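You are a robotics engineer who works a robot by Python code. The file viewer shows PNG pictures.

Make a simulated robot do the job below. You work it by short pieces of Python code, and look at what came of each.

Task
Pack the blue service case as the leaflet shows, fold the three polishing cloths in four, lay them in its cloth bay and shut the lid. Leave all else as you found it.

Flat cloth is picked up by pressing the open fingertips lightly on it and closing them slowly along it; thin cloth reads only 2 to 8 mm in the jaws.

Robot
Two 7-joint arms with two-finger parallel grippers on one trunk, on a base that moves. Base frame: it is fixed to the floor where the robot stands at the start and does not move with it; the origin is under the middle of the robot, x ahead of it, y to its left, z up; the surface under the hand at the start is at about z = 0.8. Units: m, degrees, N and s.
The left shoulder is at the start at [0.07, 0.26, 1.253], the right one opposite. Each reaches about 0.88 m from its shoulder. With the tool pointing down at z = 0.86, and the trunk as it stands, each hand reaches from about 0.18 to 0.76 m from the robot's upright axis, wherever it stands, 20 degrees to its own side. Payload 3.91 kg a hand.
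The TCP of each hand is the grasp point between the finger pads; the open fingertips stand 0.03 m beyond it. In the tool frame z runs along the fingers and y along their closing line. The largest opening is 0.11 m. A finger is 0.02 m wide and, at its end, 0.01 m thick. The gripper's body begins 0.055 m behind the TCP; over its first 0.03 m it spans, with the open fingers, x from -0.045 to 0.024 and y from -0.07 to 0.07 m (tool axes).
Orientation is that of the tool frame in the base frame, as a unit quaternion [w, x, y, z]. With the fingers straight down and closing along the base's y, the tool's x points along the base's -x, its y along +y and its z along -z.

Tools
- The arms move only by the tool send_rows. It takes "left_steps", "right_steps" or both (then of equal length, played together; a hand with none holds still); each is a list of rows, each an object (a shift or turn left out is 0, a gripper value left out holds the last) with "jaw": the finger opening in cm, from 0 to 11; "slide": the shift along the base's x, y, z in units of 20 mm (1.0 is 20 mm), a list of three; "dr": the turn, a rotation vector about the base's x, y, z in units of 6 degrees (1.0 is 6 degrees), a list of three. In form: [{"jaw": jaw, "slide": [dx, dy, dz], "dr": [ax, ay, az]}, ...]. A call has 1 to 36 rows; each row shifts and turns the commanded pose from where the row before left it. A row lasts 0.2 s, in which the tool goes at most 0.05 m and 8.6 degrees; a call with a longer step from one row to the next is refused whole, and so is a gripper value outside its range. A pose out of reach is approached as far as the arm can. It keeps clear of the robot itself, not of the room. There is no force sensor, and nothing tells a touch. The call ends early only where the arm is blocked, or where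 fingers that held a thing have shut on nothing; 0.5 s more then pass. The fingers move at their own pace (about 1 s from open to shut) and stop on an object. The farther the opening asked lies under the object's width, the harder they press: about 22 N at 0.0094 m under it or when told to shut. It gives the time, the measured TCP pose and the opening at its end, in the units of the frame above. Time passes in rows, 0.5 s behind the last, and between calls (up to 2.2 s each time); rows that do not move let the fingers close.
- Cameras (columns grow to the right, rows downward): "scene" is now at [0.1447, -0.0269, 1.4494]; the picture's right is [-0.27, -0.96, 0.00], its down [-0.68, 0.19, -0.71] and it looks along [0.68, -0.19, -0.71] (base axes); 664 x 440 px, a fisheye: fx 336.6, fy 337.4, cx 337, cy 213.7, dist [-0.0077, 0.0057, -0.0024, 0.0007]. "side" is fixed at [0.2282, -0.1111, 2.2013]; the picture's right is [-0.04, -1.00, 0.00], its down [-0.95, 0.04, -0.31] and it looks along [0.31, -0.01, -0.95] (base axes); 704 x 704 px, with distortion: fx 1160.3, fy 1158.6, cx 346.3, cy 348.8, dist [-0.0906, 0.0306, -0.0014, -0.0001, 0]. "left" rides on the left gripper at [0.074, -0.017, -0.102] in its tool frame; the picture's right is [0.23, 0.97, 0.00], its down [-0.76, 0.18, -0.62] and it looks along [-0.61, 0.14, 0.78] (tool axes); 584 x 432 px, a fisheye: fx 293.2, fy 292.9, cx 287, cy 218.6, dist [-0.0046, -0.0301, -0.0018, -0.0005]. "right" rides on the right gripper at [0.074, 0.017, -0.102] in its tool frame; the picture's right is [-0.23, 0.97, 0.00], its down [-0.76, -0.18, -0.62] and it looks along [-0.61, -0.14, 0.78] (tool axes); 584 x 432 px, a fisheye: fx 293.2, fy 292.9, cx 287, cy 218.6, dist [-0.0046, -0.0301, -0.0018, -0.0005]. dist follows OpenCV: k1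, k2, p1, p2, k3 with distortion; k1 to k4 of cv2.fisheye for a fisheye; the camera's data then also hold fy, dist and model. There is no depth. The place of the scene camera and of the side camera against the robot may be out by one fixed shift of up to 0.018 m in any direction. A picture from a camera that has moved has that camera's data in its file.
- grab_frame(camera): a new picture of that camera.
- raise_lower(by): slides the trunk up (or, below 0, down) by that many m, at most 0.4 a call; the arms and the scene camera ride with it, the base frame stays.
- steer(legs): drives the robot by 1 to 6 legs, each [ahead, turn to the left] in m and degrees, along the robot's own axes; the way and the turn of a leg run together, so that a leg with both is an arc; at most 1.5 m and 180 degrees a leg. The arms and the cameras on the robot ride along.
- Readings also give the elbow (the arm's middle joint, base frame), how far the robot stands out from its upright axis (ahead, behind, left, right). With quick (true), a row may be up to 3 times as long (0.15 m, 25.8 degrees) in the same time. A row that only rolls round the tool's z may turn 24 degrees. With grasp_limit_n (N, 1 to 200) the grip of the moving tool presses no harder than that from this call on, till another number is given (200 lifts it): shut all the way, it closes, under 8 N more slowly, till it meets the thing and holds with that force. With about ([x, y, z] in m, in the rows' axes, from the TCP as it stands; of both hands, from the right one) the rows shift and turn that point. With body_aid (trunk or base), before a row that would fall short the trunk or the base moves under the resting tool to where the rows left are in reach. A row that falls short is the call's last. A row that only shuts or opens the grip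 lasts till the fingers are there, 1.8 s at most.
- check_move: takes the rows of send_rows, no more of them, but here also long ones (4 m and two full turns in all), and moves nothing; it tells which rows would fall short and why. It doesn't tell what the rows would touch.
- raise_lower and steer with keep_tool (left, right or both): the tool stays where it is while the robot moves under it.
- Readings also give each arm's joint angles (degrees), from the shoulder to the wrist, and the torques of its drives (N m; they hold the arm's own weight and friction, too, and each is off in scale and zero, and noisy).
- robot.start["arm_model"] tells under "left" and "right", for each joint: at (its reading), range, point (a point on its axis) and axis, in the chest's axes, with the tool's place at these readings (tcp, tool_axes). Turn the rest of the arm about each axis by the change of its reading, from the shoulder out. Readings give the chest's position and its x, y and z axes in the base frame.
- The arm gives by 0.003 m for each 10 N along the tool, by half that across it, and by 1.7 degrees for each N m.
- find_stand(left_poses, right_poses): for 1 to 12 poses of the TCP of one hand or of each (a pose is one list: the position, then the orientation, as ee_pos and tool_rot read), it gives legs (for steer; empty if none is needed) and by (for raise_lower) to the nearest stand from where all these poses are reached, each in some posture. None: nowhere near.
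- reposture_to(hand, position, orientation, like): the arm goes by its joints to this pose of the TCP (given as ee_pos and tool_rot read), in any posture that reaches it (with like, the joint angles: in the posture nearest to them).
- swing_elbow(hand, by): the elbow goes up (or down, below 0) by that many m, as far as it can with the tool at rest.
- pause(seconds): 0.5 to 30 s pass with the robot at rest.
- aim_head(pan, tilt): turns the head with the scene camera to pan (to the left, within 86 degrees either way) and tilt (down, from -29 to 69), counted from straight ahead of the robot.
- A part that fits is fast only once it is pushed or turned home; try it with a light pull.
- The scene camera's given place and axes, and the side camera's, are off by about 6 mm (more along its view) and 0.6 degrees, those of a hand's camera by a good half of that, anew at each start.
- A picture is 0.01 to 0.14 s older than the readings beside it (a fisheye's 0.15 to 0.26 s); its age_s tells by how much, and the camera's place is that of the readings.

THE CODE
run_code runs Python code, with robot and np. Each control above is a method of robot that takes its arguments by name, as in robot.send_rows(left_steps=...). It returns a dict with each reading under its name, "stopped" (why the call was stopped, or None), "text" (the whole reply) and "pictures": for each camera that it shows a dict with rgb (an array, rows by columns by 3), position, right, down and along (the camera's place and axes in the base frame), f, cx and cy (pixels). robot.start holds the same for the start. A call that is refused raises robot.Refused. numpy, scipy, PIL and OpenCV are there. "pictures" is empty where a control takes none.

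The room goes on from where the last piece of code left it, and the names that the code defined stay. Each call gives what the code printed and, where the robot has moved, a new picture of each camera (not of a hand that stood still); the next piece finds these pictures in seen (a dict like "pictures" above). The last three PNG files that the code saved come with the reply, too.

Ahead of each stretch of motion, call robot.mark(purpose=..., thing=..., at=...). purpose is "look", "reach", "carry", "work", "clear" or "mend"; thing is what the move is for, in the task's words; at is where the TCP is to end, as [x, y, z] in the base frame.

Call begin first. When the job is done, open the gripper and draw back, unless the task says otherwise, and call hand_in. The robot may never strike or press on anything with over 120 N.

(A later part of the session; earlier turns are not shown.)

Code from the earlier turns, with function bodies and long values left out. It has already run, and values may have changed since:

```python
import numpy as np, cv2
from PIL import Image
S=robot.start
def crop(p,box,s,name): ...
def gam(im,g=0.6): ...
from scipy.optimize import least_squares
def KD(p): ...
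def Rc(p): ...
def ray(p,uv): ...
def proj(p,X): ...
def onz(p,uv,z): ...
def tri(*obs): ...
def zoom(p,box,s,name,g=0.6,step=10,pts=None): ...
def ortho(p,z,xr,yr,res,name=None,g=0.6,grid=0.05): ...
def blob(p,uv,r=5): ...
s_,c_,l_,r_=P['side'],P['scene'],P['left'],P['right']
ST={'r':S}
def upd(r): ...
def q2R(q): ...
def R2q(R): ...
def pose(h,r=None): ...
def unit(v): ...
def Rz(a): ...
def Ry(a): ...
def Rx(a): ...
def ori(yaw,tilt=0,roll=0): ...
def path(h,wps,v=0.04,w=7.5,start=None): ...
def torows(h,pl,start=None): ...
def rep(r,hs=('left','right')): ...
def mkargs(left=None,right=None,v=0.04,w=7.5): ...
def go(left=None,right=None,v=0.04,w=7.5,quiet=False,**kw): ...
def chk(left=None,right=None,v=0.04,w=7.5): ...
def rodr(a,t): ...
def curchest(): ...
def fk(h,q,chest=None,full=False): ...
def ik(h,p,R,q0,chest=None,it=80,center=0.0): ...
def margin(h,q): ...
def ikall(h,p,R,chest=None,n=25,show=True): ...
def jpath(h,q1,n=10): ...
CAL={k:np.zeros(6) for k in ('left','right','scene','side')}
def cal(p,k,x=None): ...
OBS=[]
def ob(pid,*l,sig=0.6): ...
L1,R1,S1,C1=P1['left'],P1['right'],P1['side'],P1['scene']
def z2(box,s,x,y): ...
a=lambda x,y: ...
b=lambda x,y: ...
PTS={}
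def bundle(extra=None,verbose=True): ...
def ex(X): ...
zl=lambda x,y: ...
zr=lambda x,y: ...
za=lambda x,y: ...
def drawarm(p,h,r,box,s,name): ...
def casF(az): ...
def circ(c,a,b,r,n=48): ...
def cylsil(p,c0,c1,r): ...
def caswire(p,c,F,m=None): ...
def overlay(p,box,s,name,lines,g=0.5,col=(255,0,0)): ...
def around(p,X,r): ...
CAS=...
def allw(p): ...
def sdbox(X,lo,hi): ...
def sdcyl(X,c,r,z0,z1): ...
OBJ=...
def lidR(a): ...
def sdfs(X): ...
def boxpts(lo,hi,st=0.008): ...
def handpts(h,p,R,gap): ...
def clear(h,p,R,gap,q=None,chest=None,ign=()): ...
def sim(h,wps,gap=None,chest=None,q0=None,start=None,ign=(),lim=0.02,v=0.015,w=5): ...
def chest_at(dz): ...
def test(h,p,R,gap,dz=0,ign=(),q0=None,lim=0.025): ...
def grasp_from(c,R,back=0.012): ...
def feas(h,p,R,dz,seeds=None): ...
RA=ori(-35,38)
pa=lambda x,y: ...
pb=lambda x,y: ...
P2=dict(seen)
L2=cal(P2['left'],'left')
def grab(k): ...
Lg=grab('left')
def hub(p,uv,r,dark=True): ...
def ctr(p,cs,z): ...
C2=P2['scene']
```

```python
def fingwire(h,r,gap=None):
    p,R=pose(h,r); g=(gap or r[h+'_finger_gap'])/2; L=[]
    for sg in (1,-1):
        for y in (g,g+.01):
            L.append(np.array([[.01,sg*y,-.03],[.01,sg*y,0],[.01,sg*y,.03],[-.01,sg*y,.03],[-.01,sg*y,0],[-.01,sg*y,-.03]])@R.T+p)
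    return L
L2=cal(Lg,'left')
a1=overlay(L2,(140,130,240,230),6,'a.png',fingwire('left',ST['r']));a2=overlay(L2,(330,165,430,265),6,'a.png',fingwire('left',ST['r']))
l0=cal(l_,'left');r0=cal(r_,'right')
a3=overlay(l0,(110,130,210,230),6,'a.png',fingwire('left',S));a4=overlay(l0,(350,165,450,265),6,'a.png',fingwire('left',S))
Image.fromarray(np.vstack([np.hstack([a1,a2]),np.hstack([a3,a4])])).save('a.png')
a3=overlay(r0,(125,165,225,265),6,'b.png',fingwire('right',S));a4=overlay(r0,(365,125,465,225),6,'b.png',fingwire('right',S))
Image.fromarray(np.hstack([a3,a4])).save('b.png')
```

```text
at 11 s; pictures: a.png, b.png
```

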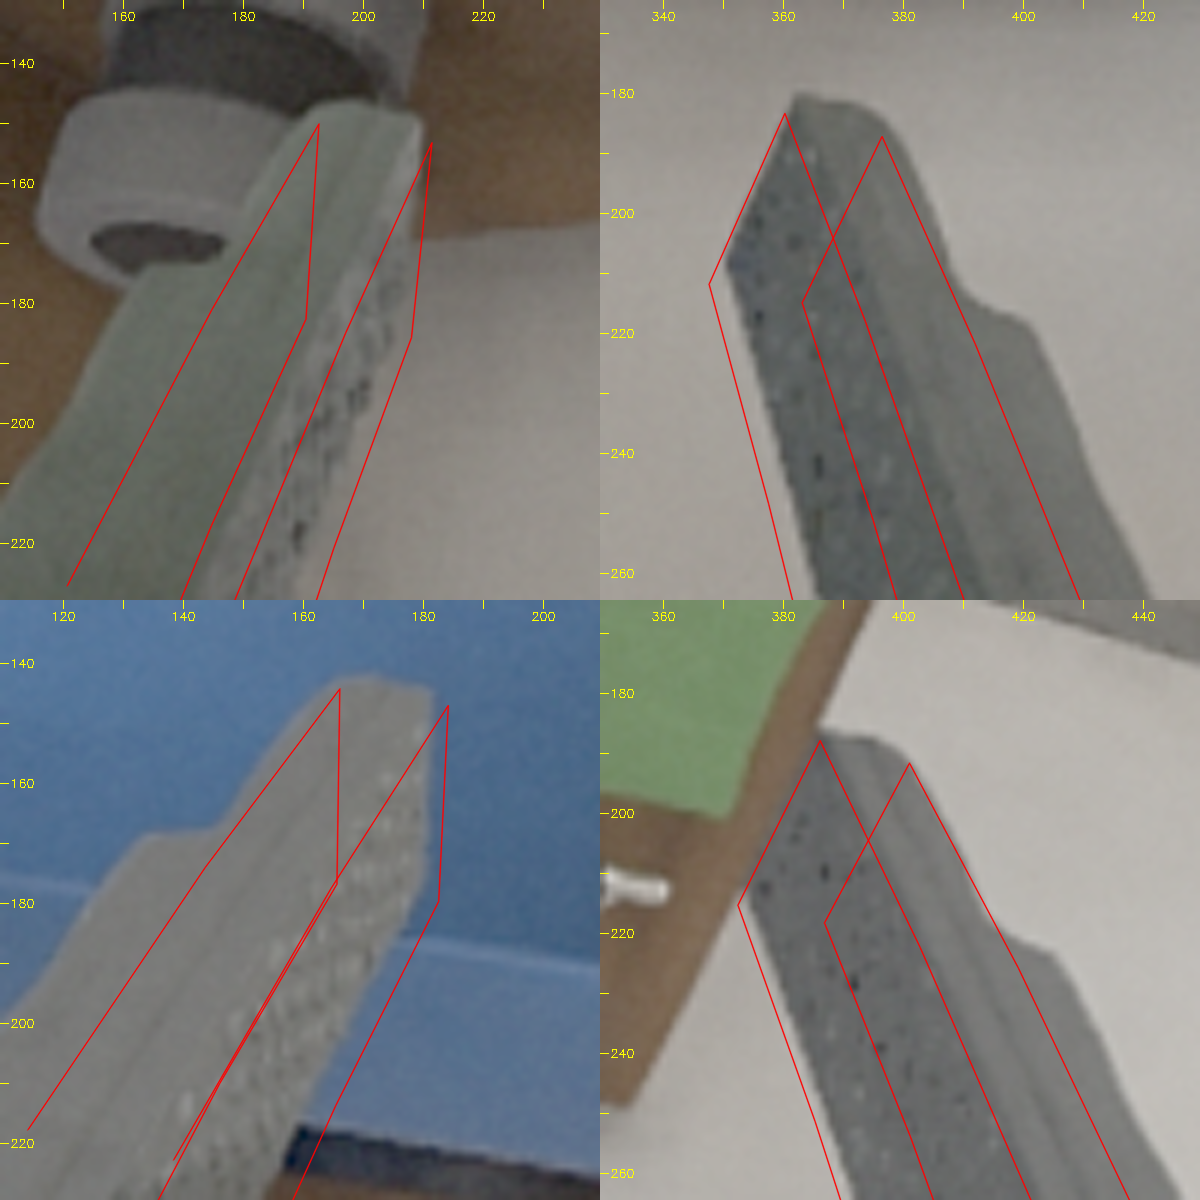

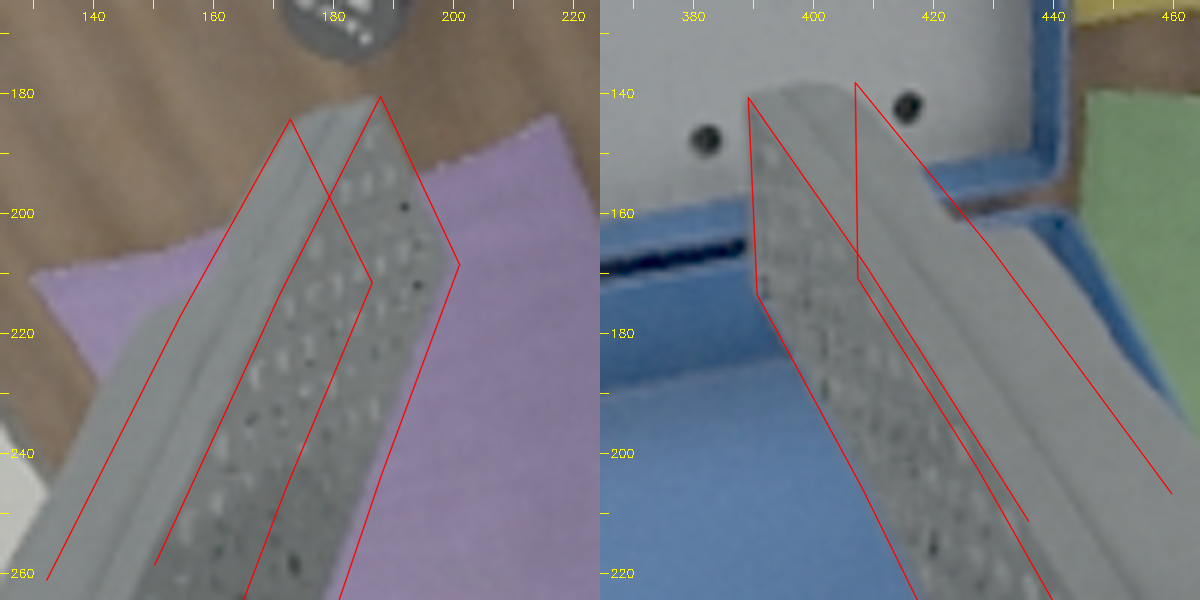

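```python
FIX=[]
def fixob(h,r,pic,uvs):
    p,R=pose(h,r); g=r[h+'_finger_gap']/2
    X=np.array([[.01,-g,.03],[-.01,-g,.03],[.01,g,.03],[-.01,g,.03]])@R.T+p
    FIX.append((h,pic,X,np.array(uvs,float),0.7))
fixob('left',ST['r'],Lg,[(210,148.5),(208.5,182),(361.7,180),(350.3,208.5)])
fixob('left',S,l_,[(181.8,144),(181,176.5),(385.5,186),(373.8,214)])
fixob('right',S,r_,[(187.5,180.7),(200.3,208.5),(388.8,140.7),(390.5,173.5)])
def bundle(extra=None,verbose=True):
    ids=sorted({o[2] for o in OBS}); cams=['left','right','scene','side']
    for i in ids:
        if i not in PTS: PTS[i]=tri(*[(cal(o[1],o[0]),o[3]) for o in OBS if o[2]==i])[0]
    groups={}
    for o in OBS: groups.setdefault((o[0],id(o[1])),[]).append(o)
    G=list(groups.items()); ng=len(G); n0=24+6*ng
    pri={'left':[.003]*3+[.006]*3,'right':[.003]*3+[.006]*3,'scene':[.009]*3+[.009]*3,'side':[.009]*3+[.009]*3}
    def f(x):
        res=[]; X=x[n0:].reshape(-1,3)
        for g,((k,_),os) in enumerate(G):
            j=cams.index(k); d=x[24+6*g:30+6*g]; pc=cal(os[0][1],k,x[6*j:6*j+6]+d)
            uv=proj(pc,X[[ids.index(o[2]) for o in os]])
            res.append(((uv-np.array([o[3] for o in os]))/np.array([o[4] for o in os])[:,None]).ravel())
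            res.append(d/([1e-5]*6 if k=='side' else [.0006]*3+[.0015]*3))
        for k,pic,Xf,uv,sg in FIX:
            j=cams.index(k); res.append(((proj(cal(pic,k,x[6*j:6*j+6]),Xf)-uv)/sg).ravel())
        for j,k in enumerate(cams): res.append(x[6*j:6*j+6]/pri[k])
        if extra: res.append(extra(dict(zip(ids,X))))
        return np.concatenate(res)
    x0=np.r_[np.concatenate([CAL[k] for k in cams]),np.zeros(6*ng),np.concatenate([PTS[i] for i in ids])]
    s=least_squares(f,x0,loss='soft_l1',f_scale=1.5,x_scale=0.001,max_nfev=25)
    cov=np.linalg.inv(s.jac.T@s.jac); sd=np.sqrt(np.diag(cov))
    for j,k in enumerate(cams): CAL[k]=s.x[6*j:6*j+6]; print(k,(CAL[k][:3]*1000).round(1),np.degrees(CAL[k][3:]).round(2),'sd',(sd[6*j:6*j+3]*1000).round(1),np.degrees(sd[6*j+3:6*j+6]).round(2))
    for n,i in enumerate(ids):
        PTS[i]=s.x[n0+3*n:n0+3+3*n]
        if verbose is True or (verbose and i in verbose): print(i,PTS[i],(sd[n0+3*n:n0+3+3*n]*1000).round(1),[(o[0][:2],(proj(cal(o[1],o[0]),PTS[i])-o[3]).round(1).tolist()) for o in OBS if o[2]==i and np.abs(proj(cal(o[1],o[0]),PTS[i])-o[3]).max()>1.2])
    print('fix',[np.abs(proj(cal(pic,k),Xf)-uv).max().round(1) for k,pic,Xf,uv,sg in FIX])
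bundle(ex)
```

```text
left [-0.7 -3.3 -2.1] [-0.24  0.42  0.2 ] sd [0.5 0.4 0.5] [0.15 0.15 0.12]
right [-0.4 -0.7 -3.4] [-0.14  0.11 -0.23] sd [0.5 0.5 0.6] [0.15 0.14 0.14]
scene [3.4 8.1 0.9] [ 0.04 -0.01 -0.37] sd [2.5 3.4 1.7] [0.28 0.2  0.14]
side [ 3.9 -0.2  6.7] [-0.22 -0.08  0.23] sd [4.6 6.  2.2] [0.24 0.19 0.12]
Atip [0.8025 0.312  0.8297] [3.1 1.1 4. ] []
Atop [0.8294 0.2587 0.8499] [1.1 0.8 0.9] [('le', [0.4, 1.6]), ('le', [-1.7, -0.8])]
Btop [0.8426 0.1404 0.8499] [1.2 1.1 0.9] []
Ctip [ 0.8408 -0.0671  0.8269] [1.6 2.9 1.7] []
Ctop [ 0.781  -0.065   0.8498] [1.  1.1 0.9] [('le', [1.4, -0.1]), ('ri', [1.7, 0.0])]
Dtip [ 0.6352 -0.3768  0.8264] [1.  1.3 1.5] []
bayT [ 0.4441 -0.1478  0.828 ] [1.3 1.  3.7] []
caseNR [ 0.2642 -0.3181  0.8459] [1.4 2.1 6.6] []
gFL [0.7844 0.3346 0.8037] [1.8 0.9 2. ] [('le', [0.1, 1.4]), ('le', [-1.8, -1.2])]
gFR [0.7782 0.0872 0.8037] [1.1 1.4 1.3] [('le', [-2.4, 0.5])]
gNR [0.5273 0.0948 0.8033] [1.3 1.2 2.1] []
h0 [0.5096 0.0124 0.8295] [0.7 0.8 1. ] [('le', [1.3, 0.2])]
h1 [ 0.5107 -0.0577  0.8295] [0.7 0.8 1. ] []
h2 [ 0.5119 -0.1273  0.8293] [0.8 0.8 1. ] []
h3 [ 0.5128 -0.197   0.8296] [0.8 0.8 1. ] [('ri', [-1.5, 0.2])]
h4 [ 0.5138 -0.2667  0.8294] [0.9 0.9 0.9] []
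leaf [0.7114 0.0873 1.099 ] [2.7 1.2 2.9] []
lidL [0.6183 0.058  1.1089] [4.  2.  6.2] [('si', [-4.0, 0.1]), ('sc', [1.5, 1.9]), ('le', [-1.9, 0.9])]
pCln [ 0.4054 -0.2714  0.8294] [0.9 1.  1.1] []
pFL [ 0.7849 -0.3876  0.8055] [1.6 1.6 1.8] []
pNL [ 0.5341 -0.3981  0.8035] [1.6 1.6 2.1] []
pOil [ 0.4041 -0.1889  0.8294] [0.8 0.9 1.1] []
pPnt [ 0.3156 -0.28    0.8294] [0.9 1.1 1.1] []
pWax [ 0.3141 -0.1962  0.8294] [0.9 1.  1.1] []
paint [ 0.4526 -0.4345  0.846 ] [1.5 1.8 3.7] []
shelfL [0.7    0.1032 1.0918] [2.7 1.2 3.2] []
tblBL [0.9316 0.3584 0.8027] [3.7 1.5 2. ] [('le', [-1.5, -0.2])]
wax [ 0.7334 -0.0442  0.8455] [1.6 4.3 1.8] [('ri', [-1.5, 1.0])]
fix [np.float64(1.8), np.float64(2.0), np.float64(0.3)]
at 11 s; pictures: none, as the robot has not moved
```

```python
ZT=0.802; ZI=0.8295; ZB=0.8045
CAS['A']=(np.array([.830,.2592,.826]),95); CAS['B']=(np.array([.8428,.1405,.826]),-49)
gA=grasp_from(CAS['A'][0]+[0,0,.005],RA,.01)
robot.mark(purpose='reach',thing='caster (leftmost)',at=gA.tolist())
r=go(left=[(gA-RA[:,2]*.012,RA,8,.025),(gA,RA,8,.012),(gA,RA,3.5)])
RA2=ori(-78,38); cA2=np.array([.385,-.018,ZB+.024]); gA2=grasp_from(cA2+[0,0,.005],RA2,.01)
w2=[(gA+[-.015,0,.05],RA,None,.025),([.60,.21,.94],ori(-48,38)),([.43,.09,.945],RA2),(gA2+[0,0,.055],RA2)]
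c=chk(left=w2)
if 0.044<r['left_finger_gap']<0.053 and not any('short' in k for k in c):
    robot.mark(purpose='carry',thing='caster to the open case, for the right hand',at=gA2.tolist())
    r=go(left=w2)
```

```text
left [0.8253 0.2612 0.8382] z [ 0.499 -0.35  -0.793] y [ 0.573  0.82  -0.001] gap 0.0493 q [88.2, 14.3, -120.4, 26.5, -30.5, 31.6, 93.3] elbow [0.443, 0.327, 1.085]
t 13.4 chest [0.0004, -0.0003, 1.1131]
19 every row is in reach
left [ 0.3827 -0.0113  0.8966] z [ 0.127 -0.605 -0.786] y [0.979 0.205 0.   ] gap 0.0493 q [103.0, 19.3, -108.6, 133.5, -38.1, -20.8, 117.5] elbow [0.43, 0.357, 1.185]
t 17.8 chest [-0.0, 0.0005, 1.1126]
at 18 s; pictures: scene, left, side
```

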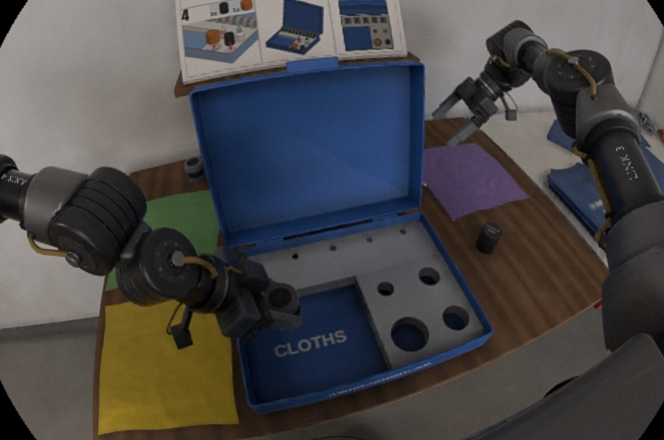

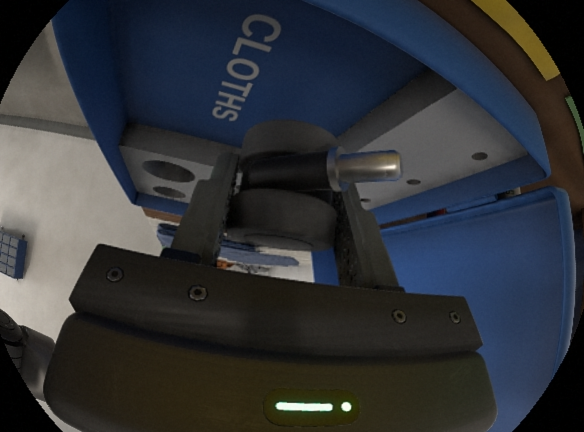

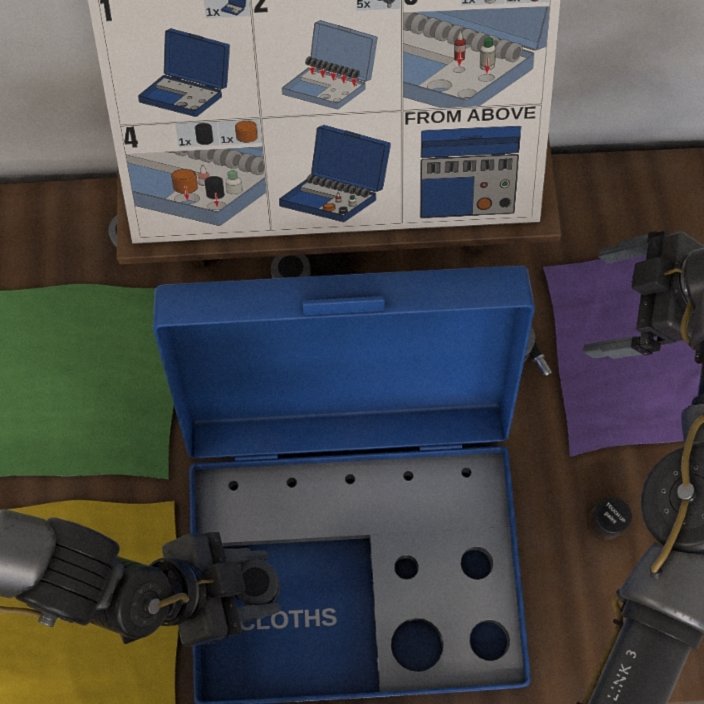

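```python
P3=dict(seen)
for i in range(2): ob('h%d'%i,('left',P3['left'],blob(P3['left'],proj(cal(P3['left'],'left'),PTS['h%d'%i]),10)),sig=.6)
r=go(left=[(gA2+[0,0,.012],RA2,None,.022),(gA2,RA2,None,.012),(gA2,RA2,7.5)])
OBJ['A']=(tuple(cA2[:2]),.025,.853)
RB=ori(-40,43); gB=grasp_from(CAS['B'][0]+[0,0,.004],RB,.01)
w3=[(gA2-RA2[:,2]*.04+[0,0,.03],RA2,7.5,.03),([.45,.10,.945],ori(-70,40)),([.62,.21,.94],ori(-50,43)),(gB-RB[:,2]*.06+[0,0,.02],RB),(gB-RB[:,2]*.015,RB,None,.025),(gB,RB,None,.015)]
sim('left',w3,ign=('B',)); c=chk(left=w3)
if not any('short' in k for k in c):
    robot.mark(purpose='reach',thing='caster (second from left)',at=gB.tolist())
    r=go(left=w3+[(gB,RB,3.5)])
```

```text
left [ 0.3838 -0.0117  0.8404] z [ 0.131 -0.603 -0.787] y [ 0.977  0.213 -0.001] gap 0.0752 q [94.6, 19.2, -112.1, 130.3, -35.0, -26.5, 109.2] elbow [0.437, 0.357, 1.13]
t 19.2 chest [0.0003, -0.0001, 1.1122]
left n 43 ikerr 0.0002 margin 7 qend [  85.    3. -118.   17.  -26.   32.   94.] | fing-table 7mm@42, fing-insert 11mm@0, fing-A 12mm@0
22 every row is in reach
left [0.8378 0.1441 0.8371] z [ 0.521 -0.439 -0.732] y [0.647 0.763 0.002] gap 0.0486 q [85.1, 3.1, -121.2, 18.9, -23.9, 32.4, 97.0] elbow [0.446, 0.254, 1.064]
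t 24.7 chest [0.0003, -0.0002, 1.1128]
at 25 s; pictures: scene, left, side
```

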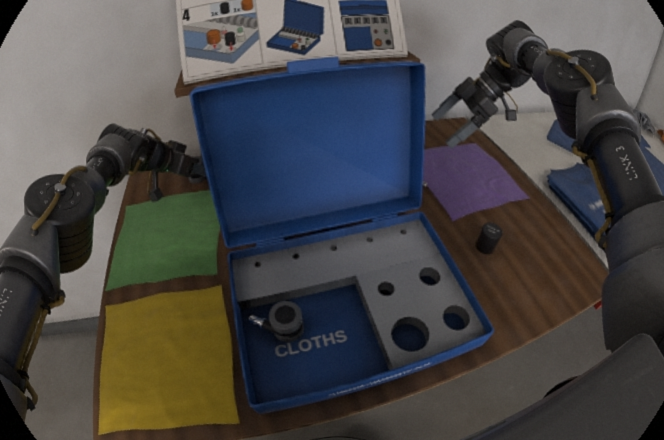

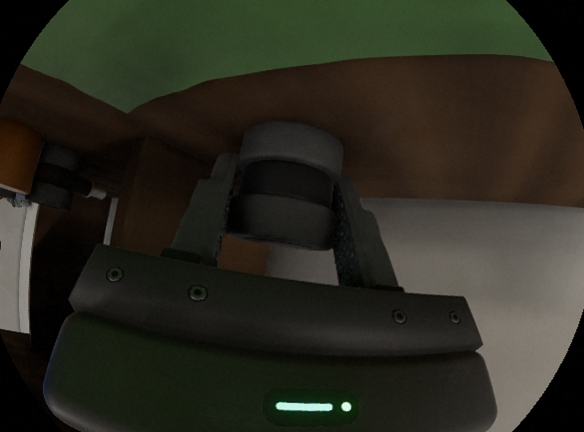

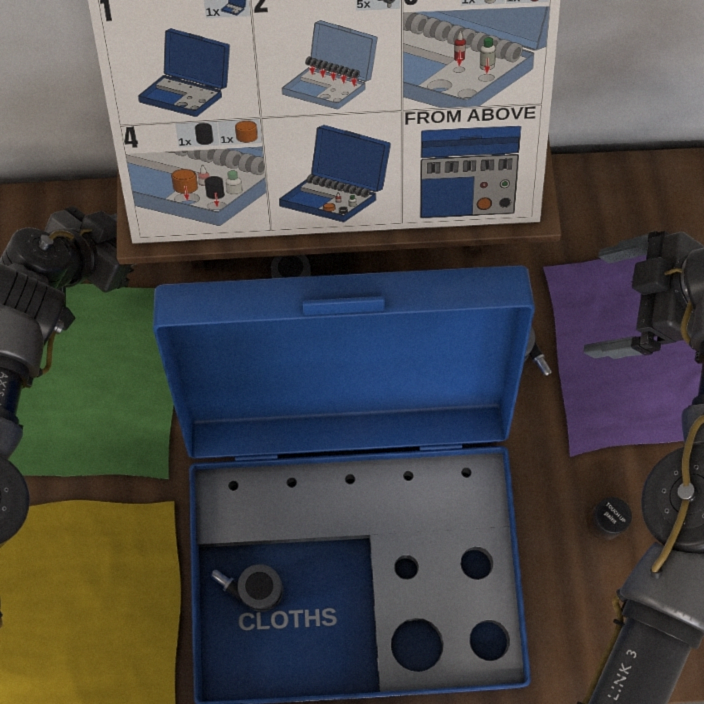

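```python
P4=dict(seen); OBJ.pop('B'); qL=np.array(ST['r']['left_joint angles'])
for dz in (0.14,0.22,0.3):
  for cB in ([.472,-0.015],):
    for az in (0,10,20,30):
        ch=chest_at(dz); R1=ori(-25,43); p1=np.array([.50,.17,.94])
        q,e=ik('left',p1,R1,qL,ch,it=80,center=.3)
        R2=ori(az,43); g=grasp_from([*cB,ZI+.028],R2,.01)
        print(dz,az,end=' '); sim('left',[(g+[0,0,.05],R2),(g,R2)],gap=.065,chest=ch,q0=q,start=(p1,R1),lim=.012)
  for az in (-10,0,10):
    R=ori(180+az,-45); test('right',grasp_from([*cB,ZI+.024],R),R,.07,dz,lim=.012)
```

```text
0.14 0 left n 17 ikerr 0.0735 margin 1 qend [ 55.   3. -87.  97. -83. -79. 171.] | fing-insert 5mm@16
0.14 10 left n 17 ikerr 0.0904 margin 1 qend [  36.    4.  -71.  104.  -28. -106.  106.] | fing-insert 5mm@16
0.14 20 left n 17 ikerr 0.0946 margin 1 qend [  42.    3.  -84.  101.    0. -111.   99.] | fing-insert 5mm@16
0.14 30 left n 17 ikerr 0.1013 margin 1 qend [  39.    0.  -78.   95.   -9. -114.  109.] | fing-insert 5mm@16
right [ 0.464 -0.014  0.862] err 0.000 [  37.    9.  -75.  108.  -25. -106.  -73.] m 9 | fing-insert 3
right [ 0.464 -0.015  0.862] err 0.000 [ 37.  12. -73. 111. -32. -98. -75.] m 17 | fing-insert 3
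right [ 0.464 -0.016  0.862] err 0.000 [ 37.  16. -72. 114. -38. -90. -77.] m 25 | fing-insert 3
0.22 0 left n 17 ikerr 0.0000 margin 20 qend [ 44.   9. -93.  97. -15. -88. 108.] | fing-insert 5mm@16
0.22 10 left n 17 ikerr 0.0000 margin 13 qend [ 42.   6. -90.  93. -14. -94. 111.] | fing-insert 5mm@16
0.22 20 left n 17 ikerr 0.0000 margin 7 qend [  40.    2.  -88.   89.  -10. -100.  113.] | fing-insert 5mm@16
0.22 30 left n 17 ikerr 0.0000 margin 2 qend [  39.   -1.  -87.   84.   -5. -105.  114.] | fing-insert 5mm@16
right [ 0.464 -0.014  0.862] err 0.000 [ 42.   9. -88.  96. -34. -95. -51.] m 20 | fing-insert 3
right [ 0.464 -0.015  0.862] err 0.000 [ 48.  12. -96.  99. -31. -87. -53.] m 28 | fing-insert 3
right [ 0.464 -0.016  0.862] err 0.000 [  53.   15. -107.  103.   -7.  -79.  -73.] m 36 | fing-insert 3
0.3 0 left n 17 ikerr 0.0000 margin 27 qend [ 30.   4. -95.  79.  44. -70.  53.] | fing-insert 5mm@16
0.3 10 left n 17 ikerr 0.0000 margin 24 qend [  34.    1. -101.   75.   43.  -80.   67.] | fing-insert 5mm@16
0.3 20 left n 17 ikerr 0.0000 margin 19 qend [  36.   -2. -102.   71.   38.  -87.   80.] | fing-insert 5mm@16
0.3 30 left n 17 ikerr 0.0000 margin 14 qend [  35.   -6. -100.   65.   34.  -92.   89.] | fing-insert 5mm@16
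right [ 0.464 -0.014  0.862] err 0.000 [  44.    6. -108.   82.   -0.  -84.  -65.] m 29 | fing-insert 3
right [ 0.464 -0.015  0.862] err 0.000 [  42.    9. -111.   85.   24.  -76.  -92.] m 32 | fing-insert 3
right [ 0.464 -0.016  0.862] err 0.000 [  38.   13. -106.   87.   30.  -66. -110.] m 36 | fing-insert 3
at 25 s; pictures: none, as the robot has not moved
```

```python
wl=[(gB+[-.02,.012,.05],RB,None,.025),([.66,.21,.93],RB),([.52,.17,.94],ori(-30,43))]
wr=[([.60,-.44,.97],ori(100,25),8),([.48,-.38,.97],ori(165,0),8)]
sim('left',wl); sim('right',wr); c=chk(left=wl,right=wr)
if not any('short' in k for k in c):
    robot.mark(purpose='carry',thing='caster to the open case, for the right hand',at=[.465,-.017,.865])
    r=go(left=wl,right=wr)
    r=upd(robot.raise_lower(by=0.26,keep_tool='both')); rep(r)
RB2=ori(18,43); cB2=np.array([.472,-.015,ZI+.024]); gB2=grasp_from(cB2+[0,0,.004],RB2,.01)
wl=[([.47,.08,.935],ori(-5,43)),(gB2+[0,0,.045],RB2)]
sim('left',wl+[(gB2,RB2)]); c=chk(left=wl+[(gB2,RB2)])
```

```text
left n 25 ikerr 0.0000 margin 12 qend [ 98.  43. -92. 132. -65. -30. 144.] | 
right n 20 ikerr 0.0001 margin 4 qend [ 129.   49. -125.  110.  -78.   21.  -19.] | 
14 every row is in reach
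left [0.5198 0.1702 0.9407] z [ 0.586 -0.343 -0.734] y [ 0.503  0.864 -0.002] gap 0.0486 q [108.1, 42.1, -107.6, 132.2, -53.1, -29.6, 143.4] elbow [0.358, 0.492, 1.198]
right [ 0.4791 -0.3801  0.9708] z [ 0.     0.002 -1.   ] y [-0.258 -0.966 -0.002] gap 0.0799 q [133.9, 46.0, -134.2, 111.2, -70.2, 23.4, -17.4] elbow [0.286, -0.517, 1.291]
t 28.0 chest [-0.0002, -0.0003, 1.1137]
left [0.5207 0.1702 0.9393] z [ 0.586 -0.343 -0.734] y [ 0.503  0.864 -0.002] gap 0.0486 q [67.8, 41.6, -113.4, 110.2, -8.0, -42.8, 93.2] elbow [0.345, 0.49, 1.245]
right [ 0.4802 -0.3796  0.9694] z [-0.002  0.002 -1.   ] y [-0.26  -0.966 -0.002] gap 0.0799 q [99.3, 43.2, -138.5, 101.5, -47.4, -0.9, -20.0] elbow [0.36, -0.504, 1.394]
t 32.2 chest [0.0003, 0.0, 1.3704]
left n 17 ikerr 0.0000 margin 15 qend [ 41.   2. -96.  84.   1. -94. 108.] | fing-insert 5mm@16
10 every row is in reach
at 32 s; pictures: scene, right, left, side
```

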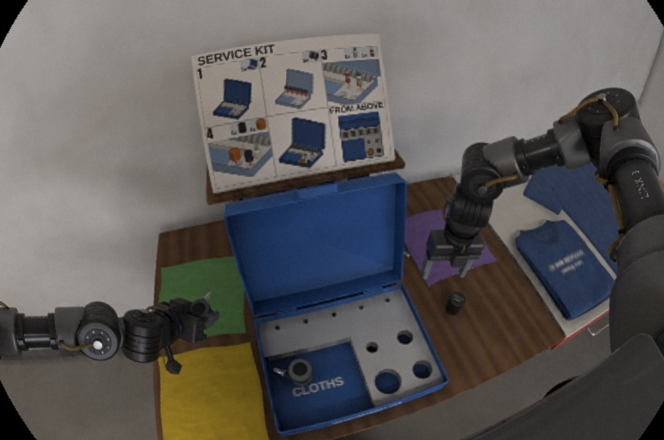

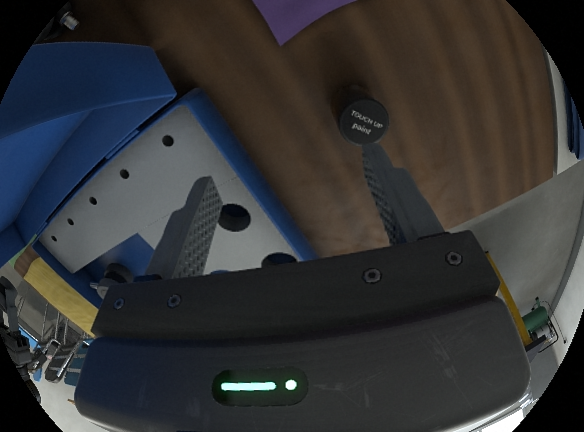

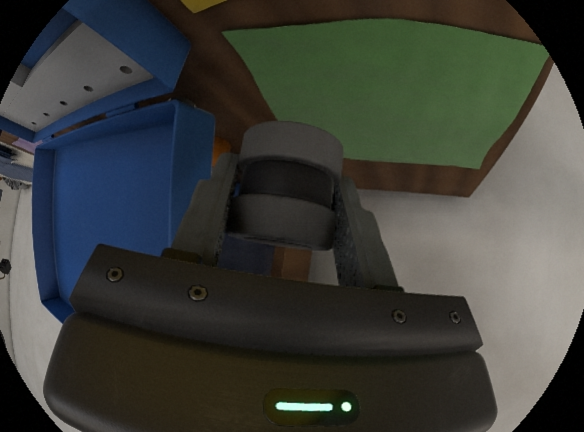

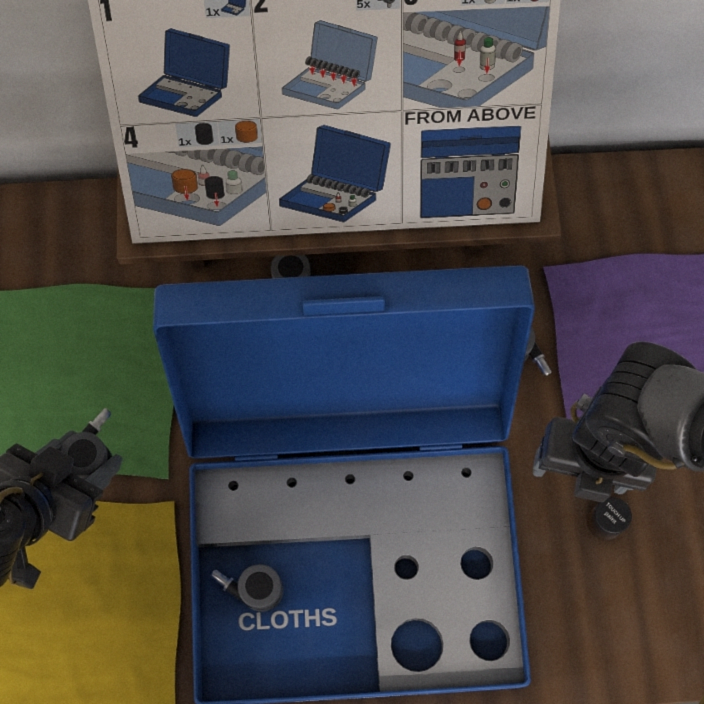

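```python
P5=dict(seen)
zoom(P5['scene'],(185,25,405,200),6,'a.png',g=.8)
r=go(left=wl+[(gB2+[0,0,.012],RB2,None,.02),(gB2+[0,0,.0005],RB2,None,.012),(None,None,7.0)])
OBJ['B']=(tuple(cB2[:2]),.025,.878)
wl=[(gB2-RB2[:,2]*.035+[0,0,.035],RB2,None,.03),([.41,.14,.94],ori(-48,48))]
sim('left',wl,ign=('B',))
robot.mark(purpose='clear',thing='caster',at=[.41,.14,.94])
r=go(left=wl)
```

```text
left [ 0.4654 -0.0166  0.8659] z [ 0.651  0.217 -0.728] y [-0.317  0.949 -0.   ] gap 0.0698 q [40.2, 1.0, -89.6, 81.9, -24.8, -93.9, 128.3] elbow [0.315, 0.236, 1.084]
t 35.0 chest [0.0002, 0.0004, 1.373]
left n 17 ikerr 0.0002 margin 5 qend [  51.   49. -107.  122.    7.  -39.   59.] | 
left [0.4101 0.1405 0.9399] z [ 0.494 -0.558 -0.667] y [ 0.748  0.664 -0.002] gap 0.0698 q [62.0, 45.5, -124.1, 121.8, 16.6, -38.1, 62.1] elbow [0.312, 0.512, 1.224]
t 39.2 chest [0.0004, 0.0004, 1.3727]
at 39 s; pictures: scene, left, side, a.png
```

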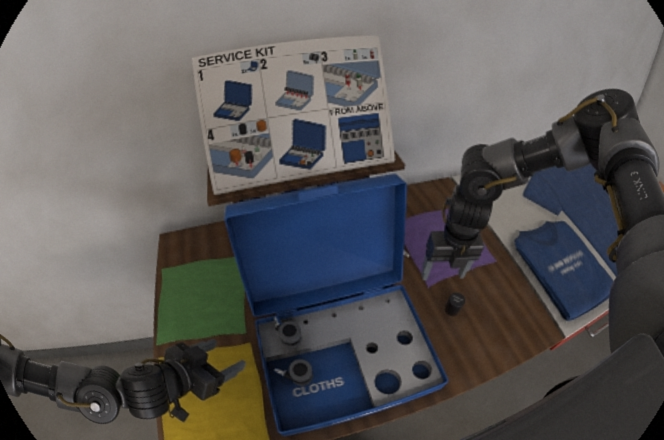

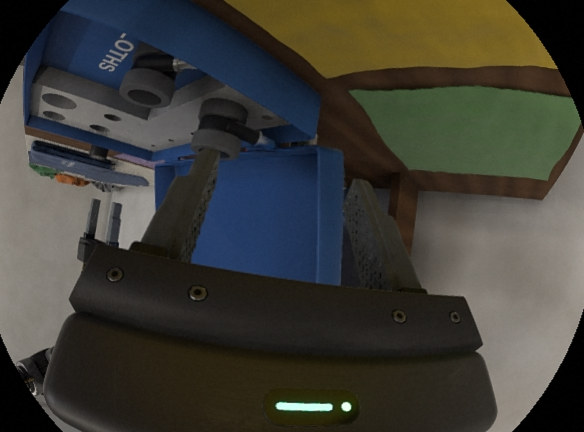

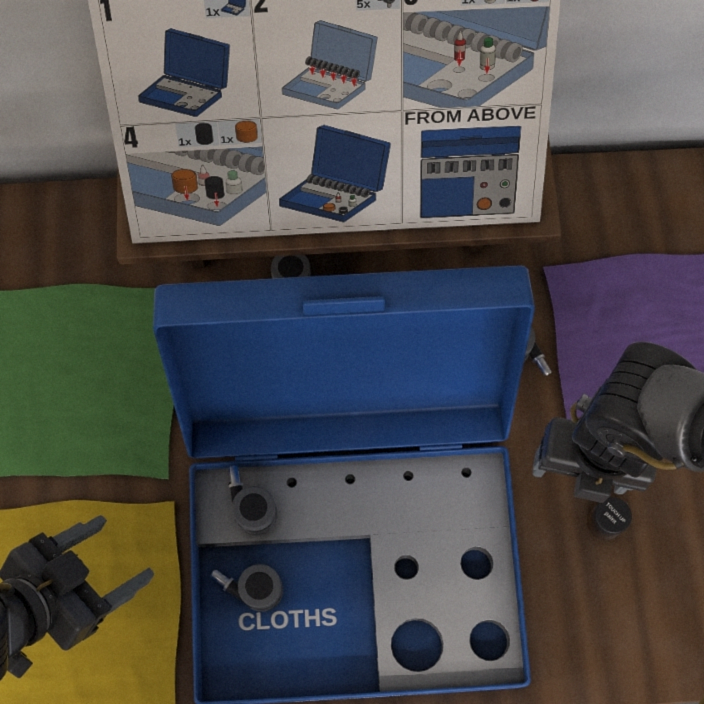

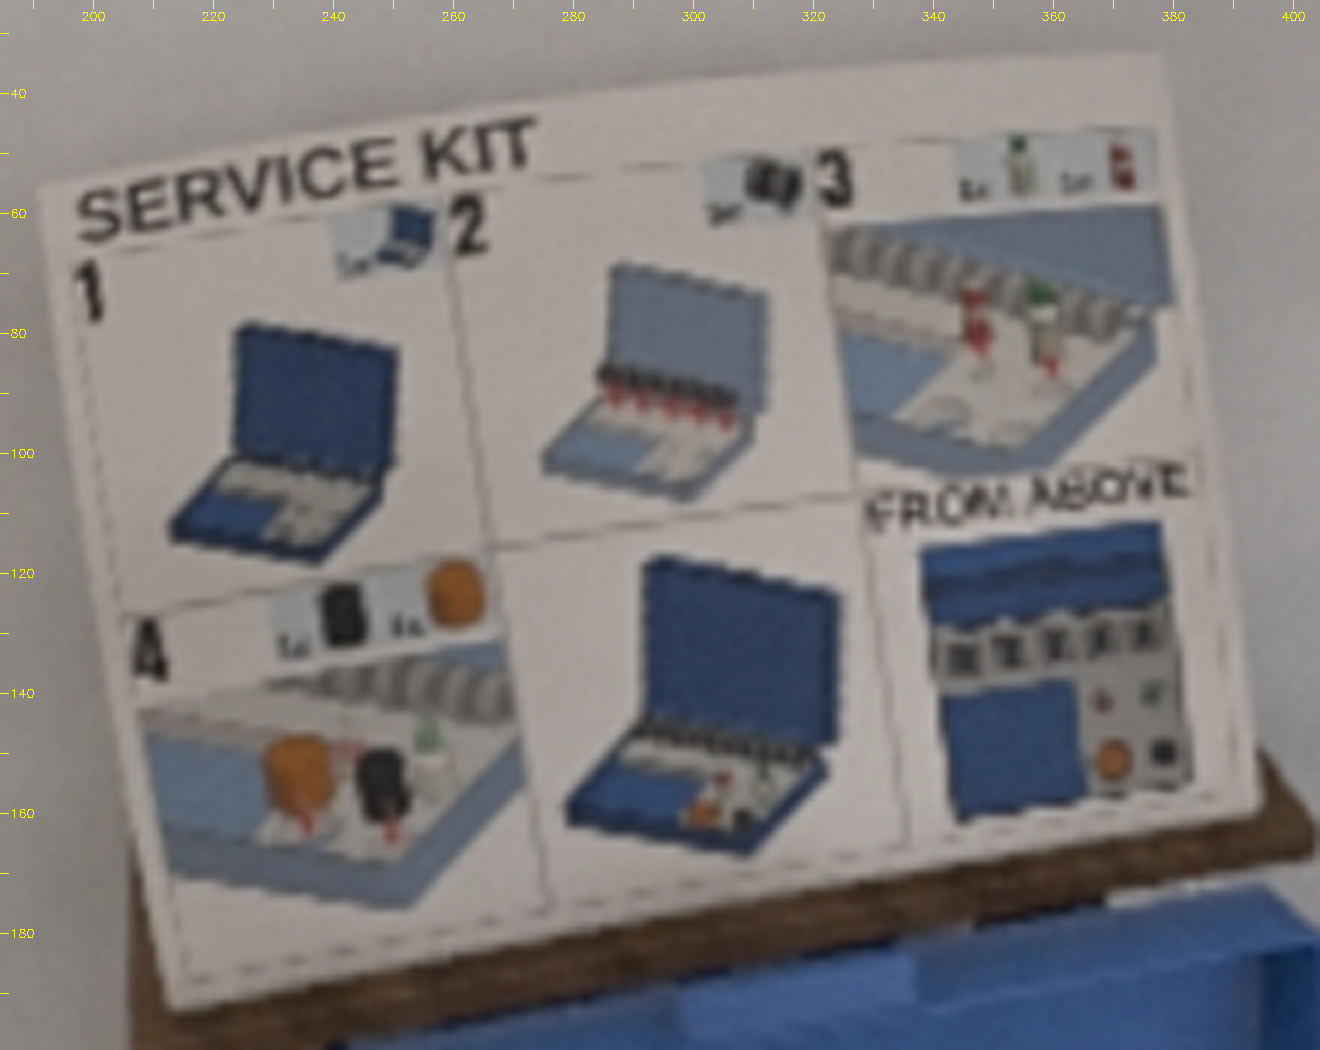

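```python
P6=dict(seen)
def holefit(p,c,r,n=40,sr=0.004,dark_in=True,arc=None):
    "fit a circle of the plane z=c[2] to the edge near radius r; p calibrated"
    im=cv2.GaussianBlur(p['rgb'].astype(np.float32).mean(2),(0,0),0.5); c=np.array(c,float)
    for it in range(3):
        th=np.linspace(0,2*np.pi,n,endpoint=False); rr=np.linspace(max(r-sr,0.001),r+sr,41); pts=[]
        for t in th:
            X=c+np.outer(rr,[np.cos(t),np.sin(t),0]); uv=proj(p,X).astype(np.float32)
            v=cv2.remap(im,uv[None,:,0],uv[None,:,1],cv2.INTER_LINEAR)[0]; 
            lo,hi=v[:6].mean(),v[-6:].mean()
            g=np.clip(np.gradient(v)*(1 if dark_in else -1),0,None); k=g.argmax(); m=g>=0.5*g[k]
            a=k
            while a>0 and m[a-1]:a-=1
            b=k
            while b<len(g)-1 and m[b+1]:b+=1
            ro=(g[a:b+1]*rr[a:b+1]).sum()/max(g[a:b+1].sum(),1e-9); pts.append(c[:2]+ro*np.array([np.cos(t),np.sin(t)]))
        pts=np.array(pts); s=least_squares(lambda x:np.linalg.norm(pts-x[:2],axis=1)-x[2],[*c[:2],r],loss='cauchy',f_scale=0.0004,x_scale=1e-3)
        c[:2]=s.x[:2]; r=s.x[2]; sr=max(sr*0.75,0.0022)
    return c,r,np.median(np.abs(s.fun))
R5=cal(P5['right'],'right'); S6=cal(P6['side'],'side')
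for k,r_k in (('h2',.006),('h3',.006),('h4',.006),('pCln',.019)):
    a_=holefit(R5,PTS[k],r_k); b_=holefit(S6,PTS[k],r_k); print(k,PTS[k],a_,b_)
for k in ('h0','h1'): print(k,PTS[k],holefit(cal(S1,'side'),PTS[k],.006),holefit(cal(P3['left'],'left'),PTS[k],.006))
hB=holefit(S6,[*cB2[:2],ZI+.0478],.015); hA=holefit(S6,[*cA2[:2],ZB+.0478],.015); print(hB,hA)
CAS['B']=(hB[0]-[0,0,.0238],8); CAS['A']=(hA[0]-[0,0,.0238],52)
overlay(S6,(195,450,315,620),7,'a.png',allw(S6));
L6=cal(P6['left'],'left'); overlay(L6,(110,40,290,170),7,'b.png',allw(L6)[:22]+[circ(PTS['h0'],np.array([1,0,0]),np.array([0,1,0]),.006)],g=.45);
overlay(R5,(30,100,280,290),5,'c.png',[circ(PTS[k],np.array([1,0,0]),np.array([0,1,0]),.006) for k in ('h0','h1','h2','h3','h4')]);
```

```text
h2 [ 0.5119 -0.1273  0.8293] (array([ 0.5112, -0.1313,  0.8293]), np.float64(0.005835995467989573), np.float64(0.00012881990674134744)) (array([ 0.5122, -0.1272,  0.8293]), np.float64(0.005844497515704506), np.float64(8.555950808528025e-05))
h3 [ 0.5128 -0.197   0.8296] (array([ 0.5125, -0.2006,  0.8296]), np.float64(0.00586281550314651), np.float64(0.00012045092065778853)) (array([ 0.5132, -0.1971,  0.8296]), np.float64(0.005848723846670305), np.float64(0.00011182630446295288))
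h4 [ 0.5138 -0.2667  0.8294] (array([ 0.5136, -0.2694,  0.8294]), np.float64(0.005906866775601298), np.float64(9.02071767520914e-05)) (array([ 0.5141, -0.2669,  0.8294]), np.float64(0.005894183688537362), np.float64(9.010736777058338e-05))
pCln [ 0.4054 -0.2714  0.8294] (array([ 0.4056, -0.2737,  0.8294]), np.float64(0.019188512108499003), np.float64(0.0002115945926861821)) (array([ 0.4053, -0.2716,  0.8294]), np.float64(0.019010081554428723), np.float64(0.00013960428388929552))
h0 [0.5096 0.0124 0.8295] (array([0.5099, 0.0125, 0.8295]), np.float64(0.005845905614882049), np.float64(8.553403525573102e-05)) (array([0.5084, 0.0132, 0.8295]), np.float64(0.006046754731936335), np.float64(0.00013631655601955726))
h1 [ 0.5107 -0.0577  0.8295] (array([ 0.5109, -0.0574,  0.8295]), np.float64(0.005844793460258959), np.float64(0.00011284878509695275)) (array([ 0.5094, -0.0564,  0.8295]), np.float64(0.0060156602782224676), np.float64(0.00015447036824172778))
(array([ 0.4743, -0.0146,  0.8773]), np.float64(0.01596245230549871), np.float64(0.00010384871171765717)) (array([ 0.3872, -0.0176,  0.8523]), np.float64(0.01596974301808737), np.float64(0.0001009545102069933))
at 39 s; pictures: a.png, b.png, c.png
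```

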